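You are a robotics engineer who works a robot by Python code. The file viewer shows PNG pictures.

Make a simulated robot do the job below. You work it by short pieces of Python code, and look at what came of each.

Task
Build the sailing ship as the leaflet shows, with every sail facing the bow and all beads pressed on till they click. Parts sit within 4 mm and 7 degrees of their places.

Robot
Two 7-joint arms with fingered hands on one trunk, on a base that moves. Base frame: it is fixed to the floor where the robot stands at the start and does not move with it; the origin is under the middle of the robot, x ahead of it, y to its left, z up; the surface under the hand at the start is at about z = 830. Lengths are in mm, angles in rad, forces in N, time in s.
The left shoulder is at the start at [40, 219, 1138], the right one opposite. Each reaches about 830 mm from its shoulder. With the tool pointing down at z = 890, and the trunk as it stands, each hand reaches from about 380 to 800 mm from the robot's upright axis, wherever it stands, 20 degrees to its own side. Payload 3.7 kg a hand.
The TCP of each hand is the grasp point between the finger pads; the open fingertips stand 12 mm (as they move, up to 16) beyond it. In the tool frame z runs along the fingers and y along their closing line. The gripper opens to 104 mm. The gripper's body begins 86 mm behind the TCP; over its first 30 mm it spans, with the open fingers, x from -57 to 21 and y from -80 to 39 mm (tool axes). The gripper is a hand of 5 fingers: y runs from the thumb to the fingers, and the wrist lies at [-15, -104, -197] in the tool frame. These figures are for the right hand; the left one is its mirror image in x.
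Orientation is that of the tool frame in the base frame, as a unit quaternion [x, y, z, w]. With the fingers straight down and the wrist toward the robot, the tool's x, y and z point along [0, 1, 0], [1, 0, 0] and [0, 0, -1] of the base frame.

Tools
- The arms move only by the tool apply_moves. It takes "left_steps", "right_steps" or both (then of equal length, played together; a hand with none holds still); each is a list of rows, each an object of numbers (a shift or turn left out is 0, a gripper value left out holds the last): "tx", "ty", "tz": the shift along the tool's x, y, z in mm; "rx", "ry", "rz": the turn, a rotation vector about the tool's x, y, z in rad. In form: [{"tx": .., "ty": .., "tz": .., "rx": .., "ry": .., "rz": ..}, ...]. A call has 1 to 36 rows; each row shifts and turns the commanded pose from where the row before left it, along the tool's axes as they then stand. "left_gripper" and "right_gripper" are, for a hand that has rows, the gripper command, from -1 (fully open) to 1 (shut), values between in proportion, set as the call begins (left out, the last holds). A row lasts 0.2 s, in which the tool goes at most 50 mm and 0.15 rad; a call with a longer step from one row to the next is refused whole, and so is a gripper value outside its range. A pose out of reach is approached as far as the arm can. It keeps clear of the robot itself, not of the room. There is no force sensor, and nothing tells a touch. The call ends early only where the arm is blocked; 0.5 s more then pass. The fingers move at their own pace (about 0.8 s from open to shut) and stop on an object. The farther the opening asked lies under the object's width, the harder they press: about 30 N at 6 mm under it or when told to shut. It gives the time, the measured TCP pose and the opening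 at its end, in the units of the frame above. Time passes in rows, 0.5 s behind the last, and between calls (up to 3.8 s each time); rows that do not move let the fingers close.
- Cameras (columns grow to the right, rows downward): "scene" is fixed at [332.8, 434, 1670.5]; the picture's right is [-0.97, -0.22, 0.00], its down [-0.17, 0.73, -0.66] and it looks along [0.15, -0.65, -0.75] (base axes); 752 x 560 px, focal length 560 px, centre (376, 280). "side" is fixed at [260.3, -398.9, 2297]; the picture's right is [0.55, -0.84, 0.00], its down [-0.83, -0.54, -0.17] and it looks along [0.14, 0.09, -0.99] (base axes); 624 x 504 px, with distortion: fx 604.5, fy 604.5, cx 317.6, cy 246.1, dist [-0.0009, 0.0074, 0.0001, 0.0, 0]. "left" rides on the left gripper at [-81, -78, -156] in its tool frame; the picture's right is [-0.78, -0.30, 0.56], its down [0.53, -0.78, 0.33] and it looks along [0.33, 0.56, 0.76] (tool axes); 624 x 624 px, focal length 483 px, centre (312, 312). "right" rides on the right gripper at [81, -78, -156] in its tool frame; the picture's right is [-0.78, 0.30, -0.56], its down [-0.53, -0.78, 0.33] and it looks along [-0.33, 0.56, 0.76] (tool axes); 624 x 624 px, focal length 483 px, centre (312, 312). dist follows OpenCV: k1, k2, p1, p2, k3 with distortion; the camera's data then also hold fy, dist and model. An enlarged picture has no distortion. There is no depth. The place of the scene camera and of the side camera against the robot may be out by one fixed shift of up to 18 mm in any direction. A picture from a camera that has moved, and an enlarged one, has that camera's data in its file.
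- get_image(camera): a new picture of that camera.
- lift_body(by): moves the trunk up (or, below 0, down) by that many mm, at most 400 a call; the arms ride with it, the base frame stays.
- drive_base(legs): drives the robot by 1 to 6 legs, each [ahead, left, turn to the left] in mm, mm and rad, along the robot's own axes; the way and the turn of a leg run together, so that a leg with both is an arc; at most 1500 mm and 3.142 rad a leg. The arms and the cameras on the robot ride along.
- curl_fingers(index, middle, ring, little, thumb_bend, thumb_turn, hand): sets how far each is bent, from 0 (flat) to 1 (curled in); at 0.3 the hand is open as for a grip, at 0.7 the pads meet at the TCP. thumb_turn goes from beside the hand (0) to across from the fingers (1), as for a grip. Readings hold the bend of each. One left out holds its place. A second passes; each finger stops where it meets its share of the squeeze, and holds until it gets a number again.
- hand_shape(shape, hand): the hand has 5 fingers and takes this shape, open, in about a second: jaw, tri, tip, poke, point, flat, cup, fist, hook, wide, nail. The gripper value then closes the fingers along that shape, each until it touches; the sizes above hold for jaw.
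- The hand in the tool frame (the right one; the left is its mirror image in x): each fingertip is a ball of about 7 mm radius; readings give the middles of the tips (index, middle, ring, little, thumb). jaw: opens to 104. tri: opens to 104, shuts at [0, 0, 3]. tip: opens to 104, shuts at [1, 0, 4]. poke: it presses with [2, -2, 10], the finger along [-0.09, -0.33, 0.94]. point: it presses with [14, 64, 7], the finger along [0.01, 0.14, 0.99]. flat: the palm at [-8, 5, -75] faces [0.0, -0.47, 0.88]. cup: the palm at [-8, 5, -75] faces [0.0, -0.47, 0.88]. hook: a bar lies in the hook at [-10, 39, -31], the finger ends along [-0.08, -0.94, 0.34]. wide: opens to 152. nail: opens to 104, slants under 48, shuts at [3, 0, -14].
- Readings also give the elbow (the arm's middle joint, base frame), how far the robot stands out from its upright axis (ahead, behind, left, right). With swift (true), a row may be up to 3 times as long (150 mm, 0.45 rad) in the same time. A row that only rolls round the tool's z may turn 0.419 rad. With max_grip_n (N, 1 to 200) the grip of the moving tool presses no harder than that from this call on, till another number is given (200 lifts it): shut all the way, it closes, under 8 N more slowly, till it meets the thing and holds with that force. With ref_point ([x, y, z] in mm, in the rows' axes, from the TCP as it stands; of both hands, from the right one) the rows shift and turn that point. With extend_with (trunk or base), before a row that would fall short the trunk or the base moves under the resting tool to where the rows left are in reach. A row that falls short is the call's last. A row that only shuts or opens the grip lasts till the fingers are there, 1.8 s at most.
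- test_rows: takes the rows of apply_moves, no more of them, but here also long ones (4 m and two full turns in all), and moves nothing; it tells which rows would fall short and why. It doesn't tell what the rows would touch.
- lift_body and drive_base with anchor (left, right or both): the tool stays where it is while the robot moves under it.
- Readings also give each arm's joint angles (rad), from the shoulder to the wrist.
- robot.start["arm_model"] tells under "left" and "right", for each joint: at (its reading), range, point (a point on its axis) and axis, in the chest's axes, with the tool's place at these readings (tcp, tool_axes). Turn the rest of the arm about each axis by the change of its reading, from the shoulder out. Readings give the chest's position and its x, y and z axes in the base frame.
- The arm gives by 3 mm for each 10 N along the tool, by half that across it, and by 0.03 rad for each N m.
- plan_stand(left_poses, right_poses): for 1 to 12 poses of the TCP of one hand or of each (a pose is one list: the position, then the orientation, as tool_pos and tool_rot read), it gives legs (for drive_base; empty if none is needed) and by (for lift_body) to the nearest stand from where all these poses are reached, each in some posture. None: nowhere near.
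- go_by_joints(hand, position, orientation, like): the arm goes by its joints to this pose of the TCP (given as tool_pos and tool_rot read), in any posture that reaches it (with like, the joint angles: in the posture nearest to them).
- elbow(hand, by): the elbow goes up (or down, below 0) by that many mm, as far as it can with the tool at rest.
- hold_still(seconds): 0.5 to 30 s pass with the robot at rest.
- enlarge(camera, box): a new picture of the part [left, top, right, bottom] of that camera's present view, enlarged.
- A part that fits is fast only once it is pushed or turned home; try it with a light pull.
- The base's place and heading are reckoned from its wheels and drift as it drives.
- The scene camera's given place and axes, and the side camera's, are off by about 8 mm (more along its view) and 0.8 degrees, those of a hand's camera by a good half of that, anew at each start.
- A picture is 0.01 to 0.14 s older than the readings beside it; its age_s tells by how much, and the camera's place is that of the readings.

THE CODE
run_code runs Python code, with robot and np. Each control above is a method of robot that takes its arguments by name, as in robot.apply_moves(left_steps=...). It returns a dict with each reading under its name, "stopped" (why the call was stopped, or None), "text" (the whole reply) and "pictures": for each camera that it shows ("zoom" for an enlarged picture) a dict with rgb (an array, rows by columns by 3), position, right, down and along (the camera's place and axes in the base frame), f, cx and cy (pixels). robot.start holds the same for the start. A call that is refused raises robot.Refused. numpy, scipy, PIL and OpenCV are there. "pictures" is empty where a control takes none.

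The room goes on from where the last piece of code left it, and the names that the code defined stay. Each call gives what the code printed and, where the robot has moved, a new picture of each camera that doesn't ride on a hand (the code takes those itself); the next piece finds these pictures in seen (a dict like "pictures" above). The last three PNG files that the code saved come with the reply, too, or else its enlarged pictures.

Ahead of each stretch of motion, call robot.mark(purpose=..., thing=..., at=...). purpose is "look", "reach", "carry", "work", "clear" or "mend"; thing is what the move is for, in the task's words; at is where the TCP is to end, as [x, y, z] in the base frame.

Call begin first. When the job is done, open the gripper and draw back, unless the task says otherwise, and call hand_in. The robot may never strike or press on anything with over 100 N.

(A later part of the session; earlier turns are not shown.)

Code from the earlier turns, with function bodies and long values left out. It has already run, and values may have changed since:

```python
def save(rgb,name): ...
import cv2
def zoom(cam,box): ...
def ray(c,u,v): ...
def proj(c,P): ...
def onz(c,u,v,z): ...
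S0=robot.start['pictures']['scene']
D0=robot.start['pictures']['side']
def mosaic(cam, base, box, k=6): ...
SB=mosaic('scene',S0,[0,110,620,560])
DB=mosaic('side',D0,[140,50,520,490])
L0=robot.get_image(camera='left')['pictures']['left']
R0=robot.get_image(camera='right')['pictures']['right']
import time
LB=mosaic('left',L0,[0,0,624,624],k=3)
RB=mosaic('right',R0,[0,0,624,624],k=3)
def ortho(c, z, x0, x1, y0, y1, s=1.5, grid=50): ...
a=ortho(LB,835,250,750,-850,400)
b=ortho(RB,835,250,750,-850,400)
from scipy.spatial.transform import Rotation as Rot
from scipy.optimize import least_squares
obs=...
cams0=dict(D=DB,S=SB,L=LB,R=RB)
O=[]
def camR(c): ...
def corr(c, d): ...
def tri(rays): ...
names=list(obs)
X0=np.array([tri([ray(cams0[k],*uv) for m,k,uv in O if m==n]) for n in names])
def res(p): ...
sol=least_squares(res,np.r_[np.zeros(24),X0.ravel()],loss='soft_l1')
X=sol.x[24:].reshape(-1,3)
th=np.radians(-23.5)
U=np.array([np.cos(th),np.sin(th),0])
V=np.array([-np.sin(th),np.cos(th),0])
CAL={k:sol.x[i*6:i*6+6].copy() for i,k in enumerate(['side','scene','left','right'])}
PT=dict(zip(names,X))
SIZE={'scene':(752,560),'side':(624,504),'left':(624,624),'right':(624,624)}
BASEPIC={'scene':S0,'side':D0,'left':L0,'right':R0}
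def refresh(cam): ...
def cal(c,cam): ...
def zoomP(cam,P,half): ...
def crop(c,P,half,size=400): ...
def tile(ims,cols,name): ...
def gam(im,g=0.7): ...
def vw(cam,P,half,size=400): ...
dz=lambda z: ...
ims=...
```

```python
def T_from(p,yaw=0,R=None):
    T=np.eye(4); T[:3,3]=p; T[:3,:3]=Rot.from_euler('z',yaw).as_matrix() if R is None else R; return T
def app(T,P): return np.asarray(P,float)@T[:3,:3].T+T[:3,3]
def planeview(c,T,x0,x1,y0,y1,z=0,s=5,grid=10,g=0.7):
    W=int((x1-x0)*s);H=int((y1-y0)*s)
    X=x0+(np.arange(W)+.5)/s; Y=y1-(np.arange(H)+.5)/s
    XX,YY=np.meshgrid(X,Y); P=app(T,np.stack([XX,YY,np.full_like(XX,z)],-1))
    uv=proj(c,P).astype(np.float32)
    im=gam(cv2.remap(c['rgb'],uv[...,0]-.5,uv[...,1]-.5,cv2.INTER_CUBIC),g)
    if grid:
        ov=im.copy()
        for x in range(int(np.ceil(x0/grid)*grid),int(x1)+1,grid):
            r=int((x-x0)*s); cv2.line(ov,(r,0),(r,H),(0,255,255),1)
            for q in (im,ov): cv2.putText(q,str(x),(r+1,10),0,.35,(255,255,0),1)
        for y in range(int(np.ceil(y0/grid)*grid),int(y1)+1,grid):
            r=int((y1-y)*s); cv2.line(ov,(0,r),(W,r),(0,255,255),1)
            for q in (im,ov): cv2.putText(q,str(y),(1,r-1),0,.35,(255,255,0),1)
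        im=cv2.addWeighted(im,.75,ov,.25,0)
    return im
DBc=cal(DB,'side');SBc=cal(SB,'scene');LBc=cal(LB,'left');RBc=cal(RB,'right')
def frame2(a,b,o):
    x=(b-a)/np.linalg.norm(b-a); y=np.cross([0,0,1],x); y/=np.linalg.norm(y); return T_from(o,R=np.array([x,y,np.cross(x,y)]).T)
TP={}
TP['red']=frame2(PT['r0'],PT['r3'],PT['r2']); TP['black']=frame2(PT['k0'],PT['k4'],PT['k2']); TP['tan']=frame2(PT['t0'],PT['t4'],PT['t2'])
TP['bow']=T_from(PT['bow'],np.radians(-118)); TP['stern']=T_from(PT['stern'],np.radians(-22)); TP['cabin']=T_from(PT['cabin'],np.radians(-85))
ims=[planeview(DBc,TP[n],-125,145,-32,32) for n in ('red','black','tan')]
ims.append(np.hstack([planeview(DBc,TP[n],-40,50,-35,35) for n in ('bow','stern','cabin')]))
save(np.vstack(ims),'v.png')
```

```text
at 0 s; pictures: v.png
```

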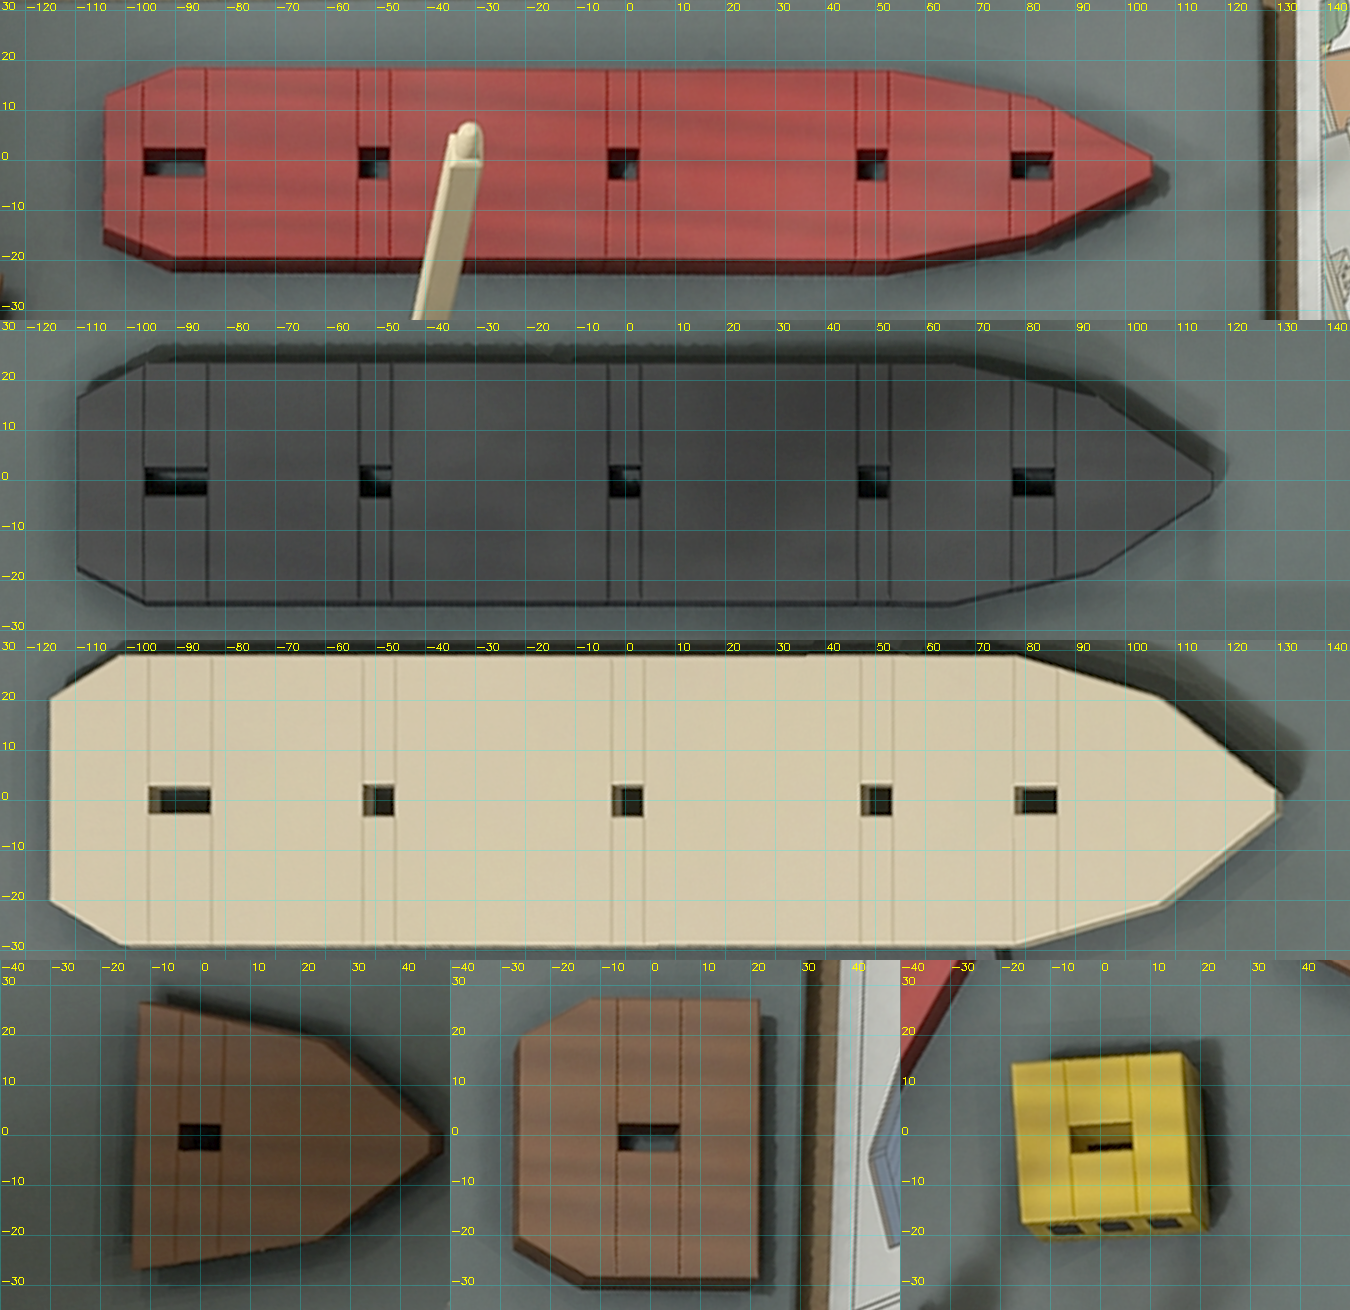

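```python
lib=r'''
import numpy as np, cv2
from scipy.spatial import ConvexHull
from scipy.ndimage import map_coordinates
def prism(poly,z0,z1):
    poly=np.asarray(poly,float); n=len(poly)
    a=np.c_[poly,np.full(n,z0)]; b=np.c_[poly,np.full(n,z1)]
    E=[(b[i],b[(i+1)%n]) for i in range(n)]+[(a[i],a[(i+1)%n]) for i in range(n)]+[(a[i],b[i]) for i in range(n)]
    return E,np.vstack([a,b])
def rect(cx,cy,a,b): return [(cx-a/2,cy-b/2),(cx+a/2,cy-b/2),(cx+a/2,cy+b/2),(cx-a/2,cy+b/2)]
def rim(poly,z): n=len(poly); return [(np.r_[poly[i],z],np.r_[poly[(i+1)%n],z]) for i in range(n)]
def sym(h): return [(x,-y) for x,y in h]+[(x,y) for x,y in h[::-1]]
def revol(cx,cy,prof,n=24):
    a=np.arange(n)*2*np.pi/n
    return np.array([[cx+r*np.cos(t),cy+r*np.sin(t),z] for r,z in prof for t in a])
class M:
    def __init__(s): s.E=[];s.C=[];s.Rv=[]
    def add(s,poly,z0,z1,skip=()):
        E,C=prism(poly,z0,z1); n=len(poly)
        if 'top' not in skip: s.E+=E[:n]
        if 'bot' not in skip: s.E+=E[n:2*n]
        if 'vert' not in skip: s.E+=E[2*n:]
        s.C.append(C); return s
    def done(s): s.E=np.array(s.E,float).reshape(-1,2,3); return s
def pin(m,x,z,d):
    r=d['pr'];h=d['ph']; m.Rv.append(revol(x,0,[(r,z+0.3),(r,z+h-2.6),(r*0.8,z+h-1.3),(r*0.35,z+h)]))
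def model(kind,d):
    m=M()
    if kind in('red','black','tan'):
        g=lambda k:d[kind+k]; t=d['t']
        m.add(sym([(g('x0'),g('y0')),(g('x1'),g('w')),(g('x2'),g('w')),(g('x3'),g('y3')),(g('x4'),g('y4'))]),0,t)
        for x in(d['hm'],0,d['hf']): m.E+=rim(rect(x,0,d['hs'],d['hs']),t)
        m.E+=rim(rect(d['xs'],0,d['sl'],d['sw']),t)+rim(rect(d['xb'],0,d['bl'],d['sw']),t)
    elif kind=='bow':
        m.add(sym([(d['bx0'],d['by0']),(d['bx1'],d['by1']),(d['bx2'],d['by2'])]),0,d['t']); m.E+=rim(rect(0,0,d['bl'],d['sw']),d['t'])
    elif kind=='stern':
        m.add(sym([(d['sx0'],d['sy0']),(d['sx1'],d['sy1']),(d['sx2'],d['sy1'])]),0,d['t']); m.E+=rim(rect(0,0,d['sl'],d['sw']),d['t'])
    elif kind=='cabin':
        m.add(rect(d['cx'],0,d['cl'],d['cw']),0,d['ch']); m.E+=rim(rect(0,0,d['sl'],d['sw']),d['ch'])
    elif kind in('base','posts'):   # origin on the top face, under the middle hole
        if kind=='base':
            a,b,w,c=d['Bx0'],d['Bx1'],d['Bw'],d['Bc']
            m.add(sym([(a,w-c),(a+c,w),(b-c,w),(b,w-c)]),-d['Bh'],0,skip=('vert',))
        m.add(rect(d['Ps'],0,d['Psl'],d['Pw']),0,d['Psh']-1.5,skip=('top',)); pin(m,d['Ps'],d['Psh'],d)
        m.add(rect(d['Pb'],0,d['Pbl'],d['Pw']),0,d['Pbh']-1.5,skip=('top',)); pin(m,d['Pb'],d['Pbh'],d)
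    elif kind[:4]=='sail':   # origin: bottom of the sleeve's axis, x to the cloth
        k=kind[4]; h=d['h'+k]; o=d['so']
        m.add(rect(0,0,o,o),0,h); m.E+=rim(rect(0,0,d['si'],d['si']),h)
        zt=h-d['yd']; m.add(rect(d['yx'],0,d['yt'],d['yl'+k]),zt-d['yh'],zt)
        x0,x1=d['cx0'],d['cx0']+d['ct']; wb,wt=d['wb'+k]/2,d['wt'+k]/2; z0=d['cz']; z1=zt-d['yh']
        for x in(x0,x1):
            m.E+=[((x,-wb,z0),(x,wb,z0)),((x,-wb,z0),(x,-wt,z1)),((x,wb,z0),(x,wt,z1))]
        m.C.append(np.array([(x,s*w,z) for x in(x0,x1) for s in(-1,1) for w,z in((wb,z0),(wt,z1))]))
    elif kind[:4]=='mast':   # origin: underside of the collar
        k=kind[4]; h=d['ml'+k]
        m.add(rect(0,0,d['mc'],d['mc']),0,d['mh']); m.add(rect(0,0,d['mw'],d['mw']),d['mh'],h-1.5,skip=('top',)); pin(m,0,h,d)
        m.add(rect(0,0,d['mw'],d['mw']),-d['mf']+2,0,skip=('top','bot'))
    elif kind=='socket':
        m.add(rect(0,0,d['ko'],d['ko']),0,d['kh'])
    elif kind=='bead':
        R,H=d['eR'],d['eH']
        m.Rv.append(revol(0,0,[(R*d['e0'],0),(R*d['e1'],H*0.22),(R,H*0.5),(R*d['e2'],H*0.75),(R*d['e3'],H*0.92),(R*0.3,H)]))
    return m.done()
def planes(C):
    return ConvexHull(C).equations
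def blocked(o,P,eqs,eps=0.15):
    # is the segment from camera o to the points P blocked by the convex bodies?
    D=P-o; out=np.zeros(len(P),bool)
    for e in eqs:
        num=-(e[:,:3]@o+e[:,3]+eps); den=D@e[:,:3].T
        with np.errstate(divide='ignore',invalid='ignore'): t=num/den
        t0=np.max(np.where(den<0,t,0),1); t1=np.min(np.where(den>0,t,1),1)
        out|=(np.maximum(t0,0)<np.minimum(t1,1))
    return out
'''
open('/workdir/lib1.py','w').write(lib); exec(lib)
DIM=dict(t=9,hm=-50,hf=50,hs=6.3,xs=-89.6,sl=12.5,sw=5.8,xb=82,bl=8.6,
 redx0=-104,redy0=13.3,redx1=-90,redw=19,redx2=53,redx3=82,redy3=13.5,redx4=105.5,redy4=1.8,
 blackx0=-109.5,blacky0=17,blackx1=-95.5,blackw=24,blackx2=66,blackx3=94,blacky3=17.3,blackx4=117.5,blacky4=2,
 tanx0=-115,tany0=20.3,tanx1=-101,tanw=29,tanx2=78,tanx3=107,tany3=20.7,tanx4=130,tany4=2,
 bx0=-12.5,by0=26.5,bx1=25,by1=20,bx2=46,by2=2,sx0=-26.5,sy0=19.7,sx1=-12,sy1=27.7,sx2=21.7,cx=0,cl=34,cw=32,ch=14,
 Bx0=-124,Bx1=124,Bw=55,Bc=5,Bh=22,Ps=-89.6,Pb=82,Psl=11.5,Pbl=6,Pw=5.3,Psh=50,Pbh=36,pr=2.1,ph=7,
 hR=41,hW=33,hO=24,so=13,si=6.5,yd=2,yx=8.3,yt=3.5,yh=3.5,ylR=82,ylW=66,ylO=50,cx0=6.6,ct=2,wbR=84,wtR=74,wbW=68,wtW=58,wbO=52,wtO=42,cz=0,
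 mlM=110,mlZ=72,mlF=88,mc=12,mh=13,mw=5.8,mf=18,ko=17,kh=12,eR=7.7,eH=16,e0=.75,e1=.93,e2=.93,e3=.72)
def samples(c,kind,T,d,occ=(),step=2.0,own=True):
    # visible edge samples: (edge index or -1-k for a round body, t or vertex pair)
    m=model(kind,d); o=app(np.linalg.inv(T),c['position']); S=[]
    eqs=[planes(C) for C in m.C] if own else []
    for (k2,T2) in occ:
        m2=model(k2,d); Tr=np.linalg.inv(T)@T2
        eqs+=[planes(app(Tr,C)) for C in m2.C+m2.Rv]
    A=[];B=[];tt=[];ids=[]
    for i,(a,b) in enumerate(m.E):
        L=np.linalg.norm(b-a); n=max(int(L/step),2) if L<40 else max(int(L/step/2),20)
        mg=min(0.8/L,0.3)
        for t in np.linspace(mg,1-mg,n): ids.append((2*i,2*i+1)); tt.append(t)
    off=2*len(m.E)
    for Rv in m.Rv:
        uv=proj(c,app(T,Rv)); hv=ConvexHull(uv).vertices
        for i,j in zip(hv,np.roll(hv,-1)):
            L=np.linalg.norm(Rv[i]-Rv[j])
            for t in (np.arange(max(int(L/0.8),1))+.5)/max(int(L/0.8),1):
                if len(m.C) and Rv[i,2]<Rv[0,2]+.01 and Rv[j,2]<Rv[0,2]+.01: continue
                ids.append((off+i,off+j)); tt.append(t)
        off+=len(Rv)
    ids=np.array(ids);tt=np.array(tt); Vx=verts(m); P=Vx[ids[:,0]]*(1-tt[:,None])+Vx[ids[:,1]]*tt[:,None]
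    ok=~blocked(o,P,eqs+([planes(r) for r in m.Rv] if len(m.C) else []))
    uv=proj(c,app(T,P)); H,W=c['rgb'].shape[:2]
    ok&=(uv[:,0]>6)&(uv[:,0]<W-6)&(uv[:,1]>6)&(uv[:,1]<H-6)&((app(T,P)-c['position'])@c['along']>20)
    if c.get('mask') is not None: ok&=~c['mask'][np.clip(uv[:,1].astype(int),0,H-1),np.clip(uv[:,0].astype(int),0,W-1)]
    return ids[ok],tt[ok],Vx
def verts(m): return np.vstack([m.E.reshape(-1,3)]+m.Rv)
def measure(c,T,Vx,ids,tt,w,thr=3.0):
    if not len(ids): return ids,tt,np.zeros((0,2)),np.zeros(0)
    A=app(T,Vx[ids[:,0]]);B=app(T,Vx[ids[:,1]]);P=A+(B-A)*tt[:,None]
    uv=proj(c,P); tg=proj(c,B)-proj(c,A); ln=np.linalg.norm(tg,axis=1); tg/=ln[:,None]+1e-9; nr=np.c_[-tg[:,1],tg[:,0]]
    ppm=c['f']/np.median((P-c['position'])@c['along'])
    if '_f' not in c: c['_f']=cv2.GaussianBlur((255*(c['rgb']/255.)**0.8).astype(np.float32),(0,0),0.8)
    wp=max(w*ppm,2.0); s=np.arange(-wp-1,wp+1.01,0.5); ta=np.linspace(-1,1,5)*max(0.5*ppm,1.5)
    Q=uv[:,None,None]+nr[:,None,None]*s[None,:,None,None]+tg[:,None,None]*ta[None,None,:,None]-0.5
    I=np.stack([map_coordinates(c['_f'][...,k],[Q[...,1],Q[...,0]],order=1,mode='nearest') for k in range(3)],-1).mean(2)
    G=np.linalg.norm(I[:,2:]-I[:,:-2],axis=-1); s=s[1:-1]
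    pk=(G[:,1:-1]>=G[:,:-2])&(G[:,1:-1]>G[:,2:])
    sc=np.where(pk,np.sqrt(G[:,1:-1])*np.exp(-0.5*(s[1:-1]/(0.8*wp))**2),0); j=sc.argmax(1)+1; r=np.arange(len(j))
    g0,g1,g2=G[r,j-1],G[r,j],G[r,j+1]; off=s[j]+0.25*(g0-g2)/np.minimum(g0-2*g1+g2,-1e-6)
    ok=(sc.max(1)>0)&(g1>thr)&(ln/np.linalg.norm(B-A,axis=1)>0.25*ppm)
    return ids[ok],tt[ok],(uv+nr*off[:,None])[ok],np.clip(g1[ok]/15,0.3,1)
def edgeres(c,T,Vx,ms):
    ids,tt,uv,wt=ms
    if not len(ids): return np.zeros(0)
    W=app(T,Vx); p=proj(c,W); a=p[ids[:,0]];b=p[ids[:,1]]; tg=b-a; tg/=np.linalg.norm(tg,axis=1)[:,None]+1e-9
    z=((W[ids[:,0]]+W[ids[:,1]])/2-c['position'])@c['along']
    return ((uv-a)[:,0]*tg[:,1]-(uv-a)[:,1]*tg[:,0])*z/c['f']
def draw(c,items,d=None,col=(0,255,0),g=0.7,occ=True):
    d=d or DIM; im=gam(c['rgb'],g).copy()
    for k,T in items:
        ids,tt,Vx=samples(c,k,T,d,occ=[i for i in items if i[1] is not T] if occ else (),step=0.7)
        if not len(ids): continue
        for u,v in proj(c,app(T,Vx[ids[:,0]]*(1-tt[:,None])+Vx[ids[:,1]]*tt[:,None])): im[int(v),int(u)]=col
    return im
def dT(T,p):
    D=np.eye(4); D[:3,:3]=Rot.from_rotvec(np.array(p[3:6])/1000).as_matrix(); D[:3,3]=p[:3]; return T@D
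KIND={n:n for n in('red','black','tan','bow','stern','cabin','base')}
for n in('red','black','tan','bow','stern'): TP[n]=dT(TP[n],[0,0,-9,0,0,0])
for n in('red','black'): TP[n]=T_from(TP[n][:3,3],np.arctan2(TP[n][1,0],TP[n][0,0]))
TP['bow']=dT(TP['bow'],[0,0,0,0,0,-25]);TP['cabin']=dT(TP['cabin'],[0,-1,-14,0,0,50]);TP['red']=dT(TP['red'],[-.3,-.7,0,0,0,0]);TP['stern']=dT(TP['stern'],[-.3,-.5,0,0,0,0])
dd=PT['pbow']-PT['pstern']; yb=np.arctan2(dd[1],dd[0]); p=PT['pstern']+dd*89.6/171.6; p[2]=858
TP['base']=T_from(p,yb)
for n,k in(('sRL','R'),('sWL','W'),('sOL','O'),('sW1','W'),('sW2','W')):
    KIND[n]='sail'+k; TP[n]=T_from([*PT[n][:2],836],th+np.pi)
for n,k in(('mA','M'),('mB','Z')):
    KIND[n]='mast'+k; TP[n]=T_from([*PT[n][:2],855],th); KIND['k'+n]='socket'; TP['k'+n]=T_from([*PT[n][:2],836],th)
for n in('yM','gM','gL','yL','yR'): KIND[n]='bead'; TP[n]=T_from([*PT[n][:2],836])
def show(n,c,half,size=400,off=(0,0,0),extra=()):
    c=crop(c,app(TP[n],off),half,size); return draw(c,[(KIND[m],TP[m]) for m in (n,)+tuple(extra)])
ims=[show('base',SBc,130,500),show('base',DBc,140,500),show('base',RBc,130,500),
 show('sRL',SBc,50,500,(0,0,20)),show('sRL',LBc,50,500,(0,0,20)),show('mB',LBc,60,500,(0,0,30),('kmB',))]
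tile(ims,3,'v.png')
```

```text
at 0 s; pictures: v.png
```

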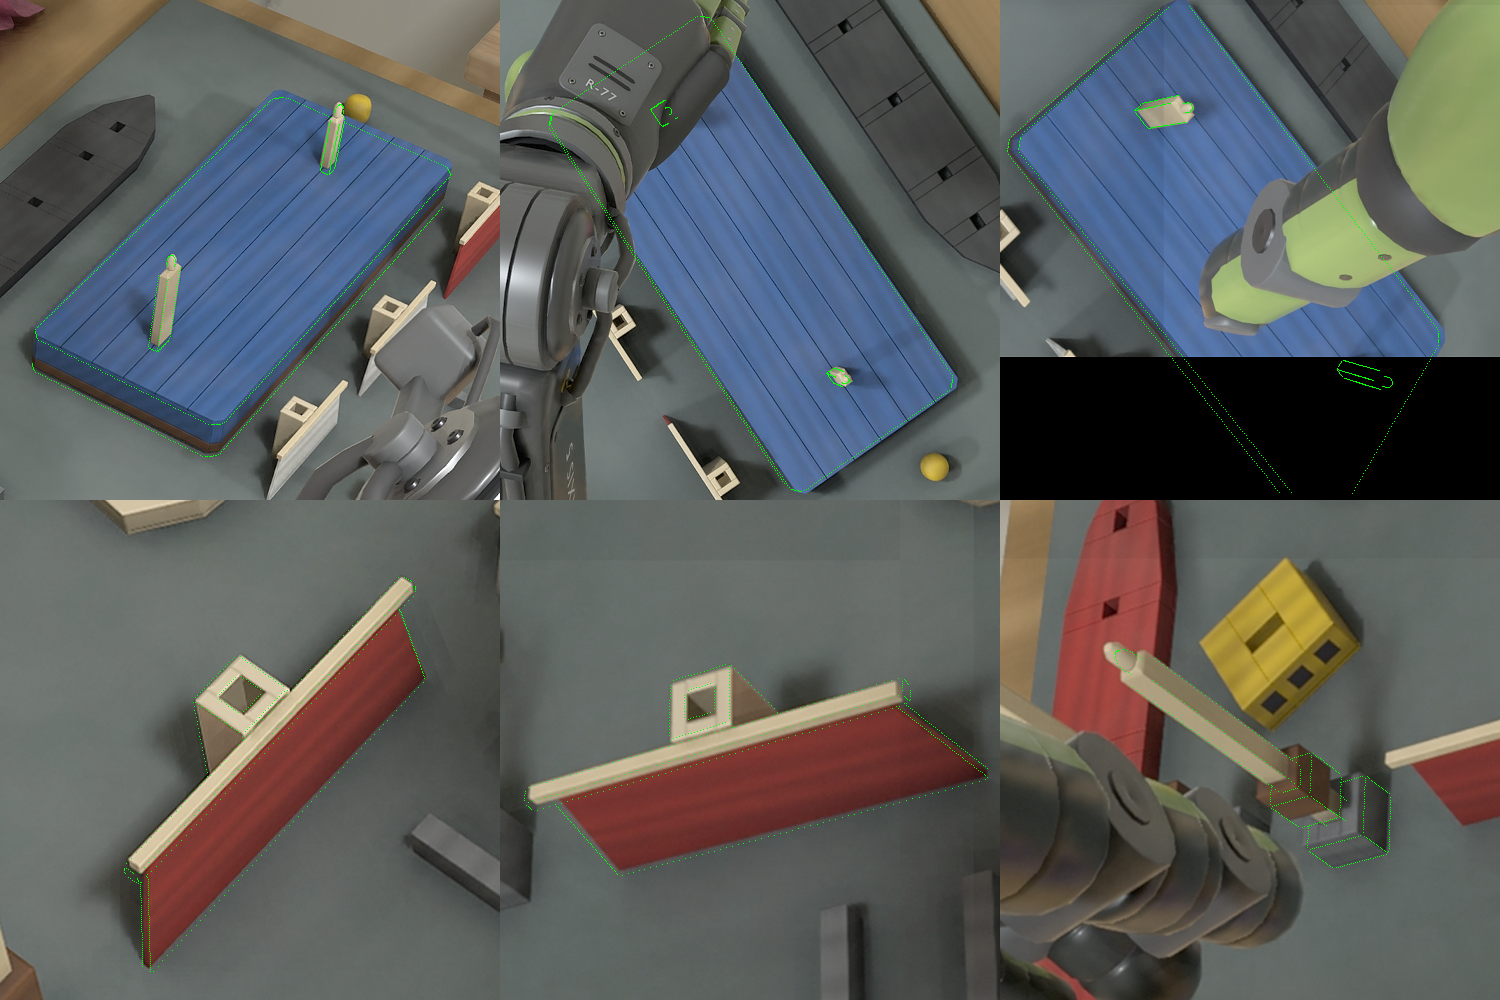

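```python
lib=r'''
def hsvok(rgb,cls):
    h=cv2.cvtColor((np.asarray(rgb,np.float32)/255.)[None],cv2.COLOR_RGB2HSV)[0]; H,S,Vv=h.T
    t=dict(red=((H<14)|(H>345))&(S>.4),wood=(H>22)&(H<58)&(S>.12)&(S<.55)&(Vv>.22),brown=(H>5)&(H<35)&(S>.3),yellow=(H>33)&(H<60)&(S>.55),
      blue=(H>195)&(H<240)&(S>.35),green=(H>105)&(H<160)&(S>.3),orange=(H>10)&(H<38)&(S>.55),black=(S<.3)&(Vv<.32),any=H>-1,white=(S<.12)&(Vv>.4))
    o=np.zeros(len(H),bool)
    for k in cls: o|=t[k]
    return o
CLS=dict(red=['red'],black=['black'],tan=['wood'],bow=['brown'],stern=['brown'],cabin=['yellow'],base=['blue','wood','brown'],posts=['wood'],sailR=['wood','red'],sailW=['wood','white'],sailO=['wood','orange'],
  mastM=['wood','brown'],mastZ=['wood','brown'],mastF=['wood','brown'],socket=['any'],bead=['yellow','green'])
def meas(c,kind,T,d,w,occ=(),step=1.5):
    ids,tt,Vx=samples(c,kind,T,d,occ,step)
    ids,tt,uv,wt=measure(c,T,Vx,ids,tt,w)
    if not len(ids): return ids,tt,uv,wt
    W=app(T,Vx); p=proj(c,W); tg=p[ids[:,1]]-p[ids[:,0]]; tg/=np.linalg.norm(tg,axis=1)[:,None]+1e-9; nr=np.c_[-tg[:,1],tg[:,0]]
    ppm=c['f']/((T[:3,3]-c['position'])@c['along']); k=max(0.7*ppm,2.5); H,Wd=c['rgb'].shape[:2]; ok=np.zeros(len(ids),bool)
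    for s in(-1,1):
        q=(uv+s*k*nr).astype(int); ok|=hsvok(c['rgb'][np.clip(q[:,1],0,H-1),np.clip(q[:,0],0,Wd-1)],CLS[kind])
    return ids[ok],tt[ok],uv[ok],wt[ok]
def gn(fun,x0,it=6,eps=1e-2,nrob=None,c=2.0):
    # Gauss-Newton, Cauchy weights on the first nrob residuals
    x=np.array(x0,float)
    for k in range(it):
        r=fun(x)
        if k in(0,it//2):
            J=np.empty((len(r),len(x)))
            for i in range(len(x)):
                y=x.copy();y[i]+=eps;J[:,i]=(fun(y)-r)/eps
        w=np.ones(len(r)); w[:nrob]=1/(1+(r[:nrob]/c)**2)
        Hh=J.T@(J*w[:,None]); x-=np.linalg.solve(Hh+1e-9*np.eye(len(x)),J.T@(w*r))
    return x,np.linalg.inv(Hh+1e-9*np.eye(len(x))),fun(x)
'''
open('/workdir/lib2.py','w').write(lib); exec(lib)
DIM.update(Bx1=128,Bh=23,Psh=49,Pbh=35,ylR=80,wbR=82,wtR=72,ylW=65,wbW=66,wtW=56,ylO=49,wbO=50,wtO=40,yt=3,yh=3,yx=8,mh=12,mf=20,mlM=110,mlZ=72)
TP['base'][2,3]=859
for n in('mA','mB'): TP[n][2,3]=856
ZM=836.
parts=[n for n in TP]
RAW0=dict(side=DB,scene=SB,left=LB,right=RB)
# masks for the arms in the start pictures
def polymask(c,polys,k):
    m=np.zeros(c['rgb'].shape[:2],np.uint8)
    for p in polys: cv2.fillPoly(m,[np.int32(np.array(p)*k)],1)
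    return m>0
DB['mask']=polymask(DB,[[(1000,1075),(1130,1065),(1182,1150),(1160,1260),(1050,1380),(1010,1560),(1030,2072),(600,2072),(620,1220),(890,1220)],[(0,540),(310,545),(345,650),(250,760),(250,980),(0,980)]],2280/1789)
SB['mask']=polymask(SB,[[(1335,780),(1450,670),(1700,600),(1830,385),(1950,370),(2268,600),(2268,1646),(1200,1646),(1420,1100),(1345,935)]],3720/2268)
RB['mask']=polymask(RB,[[(940,850),(1100,745),(1450,670),(1872,900),(1872,1872),(1100,1700),(760,1840),(655,1800),(670,1690),(790,1545),(930,1480),(990,1380),(1250,1110),(1120,1030)]],1)
LB['mask']=polymask(LB,[[(0,300),(150,215),(200,228),(303,280),(295,305),(245,335),(200,360),(290,450),(390,560),(0,624)]],3)
flat=[n for n in parts if n not in('tan',)]
dk=[k for k in DIM if k not in('mlF','mf','kh')]
def gfit(ws):
    global DIM,ZM
    for w in ws:
        cs={k:corr(RAW0[k],CAL[k]) for k in RAW0}; MS=[]
        for k,c in cs.items():
            if '_f' in RAW0[k]: c['_f']=RAW0[k]['_f']
            for n in parts:
                uv=proj(c,TP[n][:3,3]); H,W=c['rgb'].shape[:2]
                if not(-200<uv[0]<W+200 and -200<uv[1]<H+200): continue
                occ=[(KIND[m],TP[m]) for m in parts if m!=n and np.linalg.norm(TP[m][:3,3]-TP[n][:3,3])<110]
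                ms=meas(c,KIND[n],TP[n],DIM,w,occ)
                if len(ms[0])>5: MS.append((k,n,ms))
            RAW0[k]['_f']=c['_f']
        npar=24+1+6*len(parts)+len(dk); nr=sum(len(m[2][0]) for m in MS)
        cache={}
        def unpack(x):
            d=dict(DIM); d.update({k:DIM[k]+x[25+6*len(parts)+i] for i,k in enumerate(dk)})
            Ts={n:dT(TP[n],x[25+6*i:31+6*i]) for i,n in enumerate(parts)}
            return {k:CAL[k]+x[6*i:6*i+6] for i,k in enumerate(RAW0)},ZM+x[24],Ts,d
        def fun(x):
            ca,zm,Ts,d=unpack(x); cs={k:corr(RAW0[k],ca[k]) for k in RAW0}
            key=tuple(x[25+6*len(parts):])
            if key not in cache: cache.clear(); cache[key]={k:verts(model(k,d)) for k in set(KIND.values())}
            Vs=cache[key]
            r=[edgeres(cs[k],Ts[n],Vs[KIND[n]],ms)*ms[3]/0.2 for k,n,ms in MS]
            r.append(np.concatenate([ca[k]/np.array([9,9,9,8,8,8] if k in('side','scene') else [3,3,3,4.5,4.5,4.5]) for k in ca]))
            for n in flat:
                T=Ts[n]; s=0.02 if KIND[n][:4]=='mast' else 0.0003; r.append(T[:2,2]/s)
                z=T[2,3]-zm-(d['Bh'] if n=='base' else 0)
                if KIND[n][:4]!='mast': r.append([z/0.02])
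                if KIND[n]=='bead': r.append([T[1,0]/0.001])
            r.append(np.array([(d[k]-DIM0[k])/1.0 for k in dk])); r.append(x[25:25+6*len(parts)]/30)
            return np.concatenate(r)
        x,Cv,r=gn(fun,np.zeros(npar),it=6,nrob=nr,c=1.5)
        ca,ZM,Ts,DIM=unpack(x); CAL.update(ca); TP.update(Ts)
        print(w,nr,'mad',np.median(np.abs(r[:nr]))*.2,'ZM',ZM)
DIM0=dict(DIM)
t0=time.time(); gfit([1.5,1.2,0.8,0.6]); print(time.time()-t0)
print({k:round(float(v),2) for k,v in DIM.items()}); print(CAL)
```

```text
1.5 10484 mad 0.06791580683898346 ZM 843.7164831202078
1.2 10551 mad 0.0652736322167505 ZM 844.3274452254572
0.8 10503 mad 0.06031061442481073 ZM 843.5886269680723
0.6 10513 mad 0.058855742925814 ZM 843.213375242093
66.02577447891235
{'t': 7.69, 'hm': -49.22, 'hf': 49.21, 'hs': 6.39, 'xs': -88.58, 'sl': 12.52, 'sw': 5.57, 'xb': 80.7, 'bl': 8.53, 'redx0': -102.31, 'redy0': 13.09, 'redx1': -88.65, 'redw': 18.72, 'redx2': 53.14, 'redx3': 81.61, 'redy3': 13.37, 'redx4': 104.4, 'redy4': 1.9, 'blackx0': -108.26, 'blacky0': 16.53, 'blackx1': -94.48, 'blackw': 23.55, 'blackx2': 64.83, 'blackx3': 93.11, 'blacky3': 16.87, 'blackx4': 116.24, 'blacky4': 1.67, 'tanx0': -114.2, 'tany0': 19.93, 'tanx1': -100.5, 'tanw': 28.5, 'tanx2': 77.08, 'tanx3': 105.06, 'tany3': 20.51, 'tanx4': 127.98, 'tany4': 2.03, 'bx0': -12.72, 'by0': 26.48, 'bx1': 23.68, 'by1': 19.6, 'bx2': 45.31, 'by2': 1.98, 'sx0': -25.58, 'sy0': 19.64, 'sx1': -11.86, 'sy1': 27.58, 'sx2': 21.63, 'cx': -0.02, 'cl': 33.47, 'cw': 31.57, 'ch': 13.54, 'Bx0': -122.05, 'Bx1': 124.04, 'Bw': 53.96, 'Bc': 3.8, 'Bh': 22.94, 'Ps': -87.56, 'Pb': 82.02, 'Psl': 12.22, 'Pbl': 8.69, 'Pw': 4.5, 'Psh': 47.94, 'Pbh': 33.96, 'pr': 2.2, 'ph': 5.42, 'hR': 38.99, 'hW': 30.95, 'hO': 23.32, 'so': 12.85, 'si': 6.55, 'yd': 1.13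, 'yx': 7.86, 'yt': 2.95, 'yh': 2.4, 'ylR': 78.65, 'ylW': 62.88, 'ylO': 47.14, 'cx0': 6.35, 'ct': 1.35, 'wbR': 82.55, 'wtR': 70.87, 'wbW': 66.58, 'wtW': 55.56, 'wbO': 50.8, 'wtO': 39.51, 'cz': -0.23, 'mlM': 111.08, 'mlZ': 71.5, 'mlF': 88.0, 'mc': 11.88, 'mh': 10.2, 'mw': 5.91, 'mf': 20.0, 'ko': 16.67, 'kh': 12.0, 'eR': 7.43, 'eH': 13.37, 'e0': 0.79, 'e1': 0.96, 'e2': 0.98, 'e3': 0.87}
{'side': array([-6.99,  7.11,  9.56,  4.07,  0.86,  4.48]), 'scene': array([ 1.67, -4.46, 14.63, -6.75,  4.89, -6.15]), 'left': array([ 0.99,  0.08, -7.28,  4.17,  3.61,  0.85]), 'right': array([-3.35, -5.31,  3.6 ,  6.34,  2.5 , -0.64])}
at 0 s; pictures: none, as the robot has not moved
```

```python
lib=r'''
AM=robot.start['arm_model']
def _rot(a,q):
    K=np.array([[0,-a[2],a[1]],[a[2],0,-a[0]],[-a[1],a[0],0]]); return np.eye(3)+np.sin(q)*K+(1-np.cos(q))*K@K
_AM={h:dict(at=np.array(AM[h]['at']),P=np.array(AM[h]['point']),A=np.array(AM[h]['axis'])/np.linalg.norm(AM[h]['axis'],axis=1)[:,None],rg=np.array(AM[h]['range']),
   T=T_from(AM[h]['tcp'],R=Rot.from_matrix(np.array(AM[h]['tool_axes']).T).as_matrix())) for h in('left','right')}
def fk(h,q):
    m=_AM[h]; R=np.eye(3);t=np.zeros(3); pts=[];ax=[]
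    for i in range(7):
        pts.append(R@m['P'][i]+t); ax.append(R@m['A'][i])
        Ri=_rot(m['A'][i],q[i]-m['at'][i]); t=R@(m['P'][i]-Ri@m['P'][i])+t; R=R@Ri
    return T_from(t,R=R)@m['T'],np.array(pts),np.array(ax)
def ik(h,T,q0,it=80,center=0.05):
    q=np.array(q0,float); rg=_AM[h]['rg']; mid=rg.mean(1); hw=(rg[:,1]-rg[:,0])/2
    for k in range(it):
        F,p,a=fk(h,q); e=np.r_[(T[:3,3]-F[:3,3])/300,Rot.from_matrix(T[:3,:3]@F[:3,:3].T).as_rotvec()]
        J=np.vstack([np.cross(a,F[:3,3]-p).T/300,a.T])
        Ji=J.T@np.linalg.inv(J@J.T+1e-3*np.eye(6)); s=(q-mid)/hw
        dq=Ji@e-(center if k<it-12 else 0)*(np.eye(7)-np.linalg.pinv(J)@J)@(s**7/hw)*4
        dq*=min(1,0.3/(np.abs(dq).max()+1e-9)); q=np.clip(q+dq,rg[:,0]+.02,rg[:,1]-.02)
    F,p,a=fk(h,q); err=np.linalg.norm(T[:3,3]-F[:3,3])+300*Rot.from_matrix(T[:3,:3]@F[:3,:3].T).magnitude()
    return q,err,np.min(np.minimum(q-rg[:,0],rg[:,1]-q)),p
R_DOWN=np.array([[0,1,0],[1,0,0],[0,0,-1.]]).T
def Tdown(p,yaw_deg,roll=0,pitch=0):
    # fingers down, turned by yaw about the vertical; roll about the closing line (tool y), pitch about tool x; degrees
    return T_from(p,R=Rot.from_euler('z',yaw_deg,degrees=True).as_matrix()@R_DOWN@Rot.from_euler('YX',[roll,pitch],degrees=True).as_matrix())
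'''
open('/workdir/lib3.py','w').write(lib); exec(lib)
def uvp(u,v,z): return U*u+V*v+dz(z)
Q0={h:np.array(robot.start[h+'_joint angles']) for h in('left','right')}
def check(stand,tasks,verbose=True):
    su,sv,hd,zc=stand; C=T_from(uvp(su,sv,zc),th+np.radians(hd)); Ci=np.linalg.inv(C); out=[]
    for name,h,u,v,z,yaw in tasks:
        T=Ci@Tdown(uvp(u,v,z),yaw-23.5); best=None
        for q0 in (Q0[h],np.array([0.8,0.6,-0.3 if h=='left' else 0.3,1.2,0,0,0]),Q0['right']*np.array([1,1,-1,1,-1,1,-1]) if h=='left' else Q0['left']*np.array([1,1,-1,1,-1,1,-1])):
            q,e,mg,p=ik(h,T,q0,it=50)
            sc=mg if e<2 else -e
            if best is None or sc>best[0]: best=(sc,q,p)
        out.append(best[0])
        if verbose: print(f'{name:10s}{h:6s} yaw {yaw:5.0f} score {best[0]:6.2f}',best[1],'elbow',best[2][3].round())
    return out
for h in Q0: print(fk(h,Q0[h])[0][:3,3], _AM[h]['P'][5]-_AM[h]['P'][1])
su,sv=470,-75
tasks=[('red','left',563,373,845,90),('red pl','left',su,sv,900,0),('tan','left',591,63,850,0),('tanR','right',591,63,850,0),('stern','left',660,278,845,0),('stern pl','left',su,sv+90,900,-90),
('bow','left',411,343,845,0),('bow90','left',411,343,845,-90),('cabin','left',580,309,845,25),('gL','left',674,175,845,-20),('mA','left',520,321,900,0),('sRL','left',520,211,870,-90),('sOL','left',389,201,860,-90),('sOL0','left',389,201,860,0),
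('sail pl','left',su,sv-50,930,0),('sail pl90','left',su,sv-50,930,90),('base','right',522,-365,850,0),('black','right',641,-344,845,0),('yR','right',541,-521,845,0),('mF','right',430,-535,900,0),
('sRR','right',438,-455,870,-90),('sRR0','right',438,-455,870,0),('sW1','right',441,-266,870,-90),('sO2','right',389,-280,860,-90),('plR90','right',su,sv+50,950,90),('plR0','right',su,sv+50,950,0)]
for st in [(0,0,23.5,1136),(50,0,0,1136)]:
    print(st); check(st,tasks)
```

```text
[359.09   0.25 -94.  ] [ 215.4 -205.4  103.1]
[ 349.23 -405.24    0.17] [ 205.7 -202.4  196.4]
(0, 0, 23.5, 1136)
red       left   yaw    90 score   0.21 [ 1.41 -0.2  -1.59  0.26  0.87 -1.49  1.7 ] elbow [342. 140. -49.]
red pl    left   yaw     0 score   0.05 [ 1.48 -0.36 -1.62  1.34  0.86 -1.37  1.36] elbow [328.  92. -28.]
tan       left   yaw     0 score   0.19 [ 1.37 -0.21 -1.58  0.92  0.9  -1.03  0.89] elbow [339. 135. -60.]
tanR      right  yaw     0 score   0.33 [ 0.57 -0.07 -0.15  1.66 -0.31 -1.67  0.45] elbow [ 227. -192. -254.]
stern     left   yaw     0 score -12.76 [ 1.38 -0.27 -0.8   0.05  0.81 -0.79 -0.13] elbow [338. 123. -41.]
stern pl  left   yaw   -90 score   0.31 [ 1.44 -0.09 -1.5   1.05  1.93 -1.17 -0.95] elbow [351. 173. -38.]
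bow       left   yaw     0 score   0.65 [ 1.33  0.84 -1.57  1.86  0.92 -0.95  0.79] elbow [258. 445. -55.]
bow90     left   yaw   -90 score   0.57 [ 1.3   0.56 -1.39  1.12  2.   -1.44 -1.51] elbow [309. 374. -70.]
cabin     left   yaw    25 score   0.63 [ 1.38  0.23 -1.55  1.08  0.86 -1.09  1.06] elbow [347. 273. -59.]
gL        left   yaw   -20 score -38.31 [ 1.36 -0.37 -0.98  0.08  1.12 -0.82 -0.42] elbow [324.  90. -49.]
mA        left   yaw     0 score   0.93 [ 1.44  0.52 -1.49  1.44  1.1  -1.02  0.61] elbow [321. 363. -36.]
sRL       left   yaw   -90 score   0.40 [ 1.39  0.   -1.35  0.53  1.94 -1.48 -1.52] elbow [352. 202. -51.]
sOL       left   yaw   -90 score   0.79 [ 1.31  0.5  -1.44  1.51  1.9  -1.22 -1.08] elbow [318. 355. -72.]
sOL0      left   yaw     0 score   0.44 [ 1.37  0.57 -1.63  2.07  0.74 -1.24  1.23] elbow [311. 375. -56.]
sail pl   left   yaw     0 score -114.72 [ 1.55 -0.38 -1.58  1.19  0.93 -1.4   1.35] elbow [326.  85.  -7.]
sail pl90 left   yaw    90 score -468.54 [ 1.61 -0.38 -1.73  0.52  1.39 -1.99  2.55] elbow [326.  85.  10.]
base      right  yaw     0 score   0.52 [-0.32  0.72  0.78  1.99  0.77 -1.45  0.14] elbow [ -19. -437. -221.]
black     right  yaw     0 score   0.68 [ 0.14  0.87  0.35  1.57  0.7  -1.33  0.16] elbow [  85. -463. -194.]
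yR        right  yaw     0 score   0.70 [-0.45  0.92  0.97  1.46  1.08 -1.23 -0.25] elbow [ -29. -479. -165.]
mF        right  yaw     0 score   0.49 [-0.62  0.72  1.39  1.75  1.14 -1.52 -0.32] elbow [ -89. -442. -184.]
sRR       right  yaw   -90 score   0.36 [ 1.52 -0.05  1.78  2.05 -1.39 -0.76 -0.06] elbow [ 356. -222.  -18.]
sRR0      right  yaw     0 score   0.51 [-0.58  0.61  1.21  2.    1.01 -1.48 -0.13] elbow [ -91. -415. -211.]
sW1       right  yaw   -90 score   0.10 [ 0.5  -0.3   0.62  2.2  -1.28 -1.87  0.67] elbow [ 200. -134. -260.]
sO2       right  yaw   -90 score   0.09 [ 0.35 -0.31  0.61  2.38 -1.21 -1.91  0.62] elbow [ 158. -131. -281.]
plR90     right  yaw    90 score   0.53 [ 0.8   0.98 -0.54  1.99  1.57 -1.44 -0.38] elbow [ 184. -475. -115.]
plR0      right  yaw     0 score   0.17 [ 1.33  0.93 -1.26  2.31  0.89 -1.83  1.62] elbow [ 239. -460.  -41.]
(50, 0, 0, 1136)
red       left   yaw    90 score   0.27 [ 1.53  0.81 -1.81  1.51  1.07 -1.74  2.31] elbow [271. 438. -15.]
red pl    left   yaw     0 score   0.46 [ 1.62  0.08 -1.75  1.86  0.94 -1.55  1.85] elbow [356. 226.  14.]
tan       left   yaw     0 score   0.71 [ 1.39  0.47 -1.62  1.7   0.75 -1.29  1.37] elbow [325. 347. -54.]
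tanR      right  yaw     0 score   0.25 [ 0.77 -0.15 -0.75  1.43 -0.03 -1.63  0.76] elbow [ 265. -155. -213.]
stern     left   yaw     0 score   1.05 [ 1.34  0.85 -1.52  1.46  0.98 -0.93  0.8 ] elbow [258. 445. -51.]
stern pl  left   yaw   -90 score   0.71 [ 1.38  0.6  -1.45  1.8   1.69 -1.02 -0.45] elbow [308. 384. -49.]
bow       left   yaw     0 score   0.17 [ 1.19  1.62 -1.59  2.35  0.71 -0.87  1.07] elbow [ 44. 539.  -3.]
bow90     left   yaw   -90 score   0.74 [ 1.18  1.41 -1.44  1.77  2.12 -1.16 -1.42] elbow [104. 532. -24.]
cabin     left   yaw    25 score   0.69 [ 1.33  1.01 -1.57  1.82  0.75 -1.26  1.42] elbow [220. 479. -44.]
gL        left   yaw   -20 score   1.04 [ 1.36  0.65 -1.53  1.35  1.14 -0.85  0.48] elbow [297. 398. -55.]
mA        left   yaw     0 score   0.45 [ 1.36  1.31 -1.46  2.06  0.98 -1.07  0.9 ] elbow [139. 522. -20.]
sRL       left   yaw   -90 score   0.82 [ 1.28  0.94 -1.37  1.56  1.96 -1.19 -1.08] elbow [234. 466. -55.]
sOL       left   yaw   -90 score   0.40 [ 1.28  1.25 -1.52  2.11  1.86 -0.96 -0.88] elbow [154. 516. -34.]
sOL0      left   yaw     0 score -47.31 [ 0.01 -0.05 -0.01  2.49 -0.05 -1.94 -0.04] elbow [  62.  206. -316.]
sail pl   left   yaw     0 score   0.33 [ 1.69 -0.08 -1.71  1.71  1.04 -1.55  1.82] elbow [352. 178.  37.]
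sail pl90 left   yaw    90 score -109.01 [ 1.72 -0.38 -1.87  0.81  1.73 -1.99  2.83] elbow [324.  86.  37.]
base      right  yaw     0 score   0.57 [ 0.23  0.9  -0.09  1.94  0.77 -1.34  0.35] elbow [ 104. -465. -187.]
black     right  yaw     0 score   0.81 [ 0.77  0.8  -0.59  1.47  0.79 -1.2   0.35] elbow [ 210. -437. -152.]
yR        right  yaw     0 score   0.92 [ 0.28  1.11 -0.08  1.46  1.14 -1.08 -0.07] elbow [  98. -500. -130.]
mF        right  yaw     0 score   0.71 [-0.38  1.08  0.71  1.8   1.23 -1.28 -0.1 ] elbow [   1. -503. -132.]
sRR       right  yaw   -90 score   0.19 [ 0.61 -0.21  0.67  1.99 -1.04 -1.7   0.44] elbow [ 232. -163. -246.]
sRR0      right  yaw     0 score   0.49 [-0.3   0.99  0.51  2.02  1.03 -1.29  0.12] elbow [   6. -487. -163.]
sW1       right  yaw   -90 score   0.13 [ 1.7   0.76 -1.97  2.06  1.33 -1.87  2.86] elbow [ 280. -423.   24.]
sO2       right  yaw   -90 score   0.03 [ 1.65  0.87 -1.98  2.25  1.28 -1.91  2.97] elbow [ 258. -447.   12.]
plR90     right  yaw    90 score   0.60 [ 1.14  0.53 -0.97  1.82  1.55 -1.41 -0.41] elbow [ 300. -363. -106.]
plR0      right  yaw     0 score -53.79 [ 0.46 -0.38 -0.42  2.14 -0.54 -1.99  0.1 ] elbow [ 184.  -92. -252.]
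at 0 s; pictures: none, as the robot has not moved
```

```python
def tasklist(su,sv):
    return [('base','right',522,-335,850,0),('base pl','right',su,sv+30,880,0),('red','left',563,373,845,90),('red pl','left',su,sv,925,0),('black','right',641,-344,845,0),('black pl','right',su,sv,925,0),
('tan','left',591,63,850,-7),('stern','left',660,278,845,0),('stern90','left',660,278,845,90),('stern pl','left',su,sv+90,925,-90),('bow','left',411,343,845,-6),('bow pl','left',su,sv-82,915,0),
('cabin','left',580,309,845,30),('gL','left',674,175,845,-20),('mA','left',520,321,960,0),('mA pl','left',su,sv,1020,0),('sRL','left',520,211,870,-90),('sOL','left',389,201,860,-90),
('sail L','left',su,sv,1050,0),('yR','right',541,-521,845,0),('mF','right',430,-535,900,0),('mF pl','right',su,sv-50,1000,30),('sW1','right',441,-266,870,0),('sO2','right',389,-280,860,0),('sailR','right',su,sv,1050,90),('beadR','right',su,sv,1020,45)]
tl=tasklist(465,-60)
print(' '*24,' '.join(f'{t[0][:6]:>6s}' for t in tl))
for st in [(0,0,0,1136),(0,0,0,1200),(30,0,0,1136),(30,0,0,1200),(0,-30,0,1200),(20,-30,0,1230),(0,-40,8,1200)]:
    o=check(st,tl,False); print(f'{str(st):24s}',' '.join(f'{x:6.2f}' if x>0 else f'{x:6.0f}' for x in o))
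```

```text
base base p    red red pl  black black     tan  stern stern9 stern     bow bow pl  cabin     gL     mA  mA pl    sRL    sOL sail L     yR     mF  mF pl    sW1    sO2  sailR  beadR
(0, 0, 0, 1136)            0.71   0.12   0.31   0.50   0.87     -3   0.83   1.06     -5   0.89   0.35   0.29   0.74   0.90   0.64   0.47   0.74   0.59   0.47   0.89   0.84   0.38   0.31   0.15   0.49   0.45
(0, 0, 0, 1200)            0.80   0.38   0.39   0.52   0.99   0.34   0.80   1.00    -19   0.92   0.44   0.28   0.85   0.85   0.65   0.49   0.84   0.67   0.48   1.03   0.90   0.41   0.39   0.25   0.56   0.50
(30, 0, 0, 1136)           0.60   0.26   0.29   0.47   0.83    -15   0.83   1.05   0.32   0.76   0.25   0.28   0.71   1.00   0.52   0.46   0.79   0.48   0.46   0.91   0.76   0.35   0.20   0.05   0.49   0.45
(30, 0, 0, 1200)           0.68   0.32   0.36   0.48   0.95   0.29   0.85   0.99   0.44   0.79   0.35   0.28   0.81   0.95   0.53   0.47   0.89   0.55   0.46   1.05   0.78   0.32   0.29   0.16   0.55   0.42
(0, -30, 0, 1200)          0.76   0.37   0.43   0.53   0.98   0.32   0.88   1.00    -17   0.90   0.50   0.37   0.91   0.87   0.69   0.49   0.80   0.70   0.48   0.98   0.80   0.37   0.37   0.22   0.58   0.47
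(20, -30, 0, 1230)         0.74   0.38   0.45   0.52   1.00   0.32   0.89   0.96     -6   0.84   0.50   0.37   0.94   0.94   0.63   0.48   0.84   0.68   0.47   1.05   0.78   0.39   0.36   0.22   0.61   0.48
(0, -40, 8, 1200)          0.64   0.31   0.47   0.51   0.91   0.27   0.69   0.74    -51   0.86   0.61   0.25   0.94   0.54   0.83   0.52   0.71   0.84   0.52   1.01   0.70   0.35   0.27   0.13   0.57   0.44
at 0 s; pictures: none, as the robot has not moved
```

```python
ST={}
def upd(r):
    ST.update({k:v for k,v in r.items() if k not in('pictures','text')})
    if r.get('stopped'): print('STOPPED:',r['stopped'])
    return r
def Tm(h): return T_from(ST[h+'_tool_pos'],R=Rot.from_quat(ST[h+'_tool_rot']).as_matrix())
VIEWS=[]
def snapbig(cam,k=3,box=None):
    b=refresh(cam); W,H=SIZE[cam]
    m=mosaic(cam,b,box or [0,0,W,H],k=k); m['cam']=cam; m['st']=dict(ST); return m
robot.mark(purpose='reach',thing='blue base plate',at=[159,-514,1205])
r=upd(robot.drive_base(legs=[[0,0,-0.41]]))
print(r['text'])
A1=[snapbig('left'),snapbig('right')]
r=upd(robot.lift_body(by=70))
print(r['text'])
A2=[snapbig('left'),snapbig('right')]
tile([cv2.resize(a['rgb'],(624,624),interpolation=cv2.INTER_AREA) for a in A2],2,'v.png')
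```

```text
time: 1.8
left_tool_pos: [330.3, -147.8, 1043.1]
left_tool_rot: [0.837, 0.547, 0.0, -0.001]
left_width: 103.5
left_shape: jaw
left_bend: [0.3, 0.3, 0.3, 0.3, 0.3, 0.97]
left_fingertips: [[-5.9, 58.8, 1.8], [10.8, 58.6, 3.6], [28.8, 60.0, 0.0], [43.2, 57.3, -18.7], [-0.3, -58.7, 1.6]]
left_joint angles: [1.735, 0.283, -1.323, 2.192, 1.239, -1.911, 1.794]
left_elbow: [433.9, 124.2, 1197.3]
right_tool_pos: [157.3, -515.7, 1134.5]
right_tool_rot: [0.837, 0.547, 0.0, -0.002]
right_width: 103.9
right_shape: jaw
right_bend: [0.3, 0.3, 0.3, 0.3, 0.3, 0.97]
right_fingertips: [[5.7, 58.2, 2.7], [-10.8, 59.3, 4.2], [-28.6, 59.1, 0.4], [-43.5, 56.6, -19.5], [-0.5, -58.7, 2.1]]
right_joint angles: [0.571, 1.487, 0.248, 2.058, 1.578, -1.763, 0.475]
right_elbow: [-152.4, -518.1, 1130.6]
trunk travel left (down, up): [-375.0, 96.0]
robot x, y, heading: [-0.2, -1.8, -0.409]
stands out: [437.0, 360.0, 355.0, 604.0]
chest position: [0.7, -2.3, 1137.7]
chest axes: [[0.9156, -0.4022, -0.0012], [0.4022, 0.9156, 0.0016], [0.0005, -0.002, 1.0]]
time: 3.1
left_tool_pos: [330.4, -149.4, 1111.1]
left_tool_rot: [0.837, 0.547, 0.0, -0.001]
left_width: 103.5
left_shape: jaw
left_bend: [0.3, 0.3, 0.3, 0.3, 0.3, 0.97]
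left_fingertips: [[-5.9, 58.8, 1.8], [10.8, 58.6, 3.6], [28.8, 60.0, 0.0], [43.2, 57.3, -18.7], [-0.3, -58.7, 1.6]]
left_joint angles: [1.735, 0.283, -1.326, 2.194, 1.237, -1.909, 1.798]
left_elbow: [432.1, 126.9, 1262.3]
right_tool_pos: [158.7, -515.9, 1205.5]
right_tool_rot: [0.837, 0.547, 0.001, -0.002]
right_width: 103.9
right_shape: jaw
right_bend: [0.3, 0.3, 0.3, 0.3, 0.3, 0.97]
right_fingertips: [[5.7, 58.2, 2.7], [-10.8, 59.3, 4.2], [-28.6, 59.1, 0.4], [-43.5, 56.6, -19.5], [-0.5, -58.7, 2.1]]
right_joint angles: [0.567, 1.477, 0.257, 2.061, 1.573, -1.772, 0.475]
right_elbow: [-148.5, -516.4, 1199.8]
trunk travel left (down, up): [-445.0, 26.0]
robot x, y, heading: [-0.2, -1.8, -0.409]
stands out: [438.0, 310.0, 355.0, 605.0]
chest position: [1.3, -3.8, 1208.4]
chest axes: [[0.9157, -0.4019, -0.0023], [0.4019, 0.9157, 0.002], [0.0012, -0.0028, 1.0]]
at 3 s; pictures: scene, side, v.png
```

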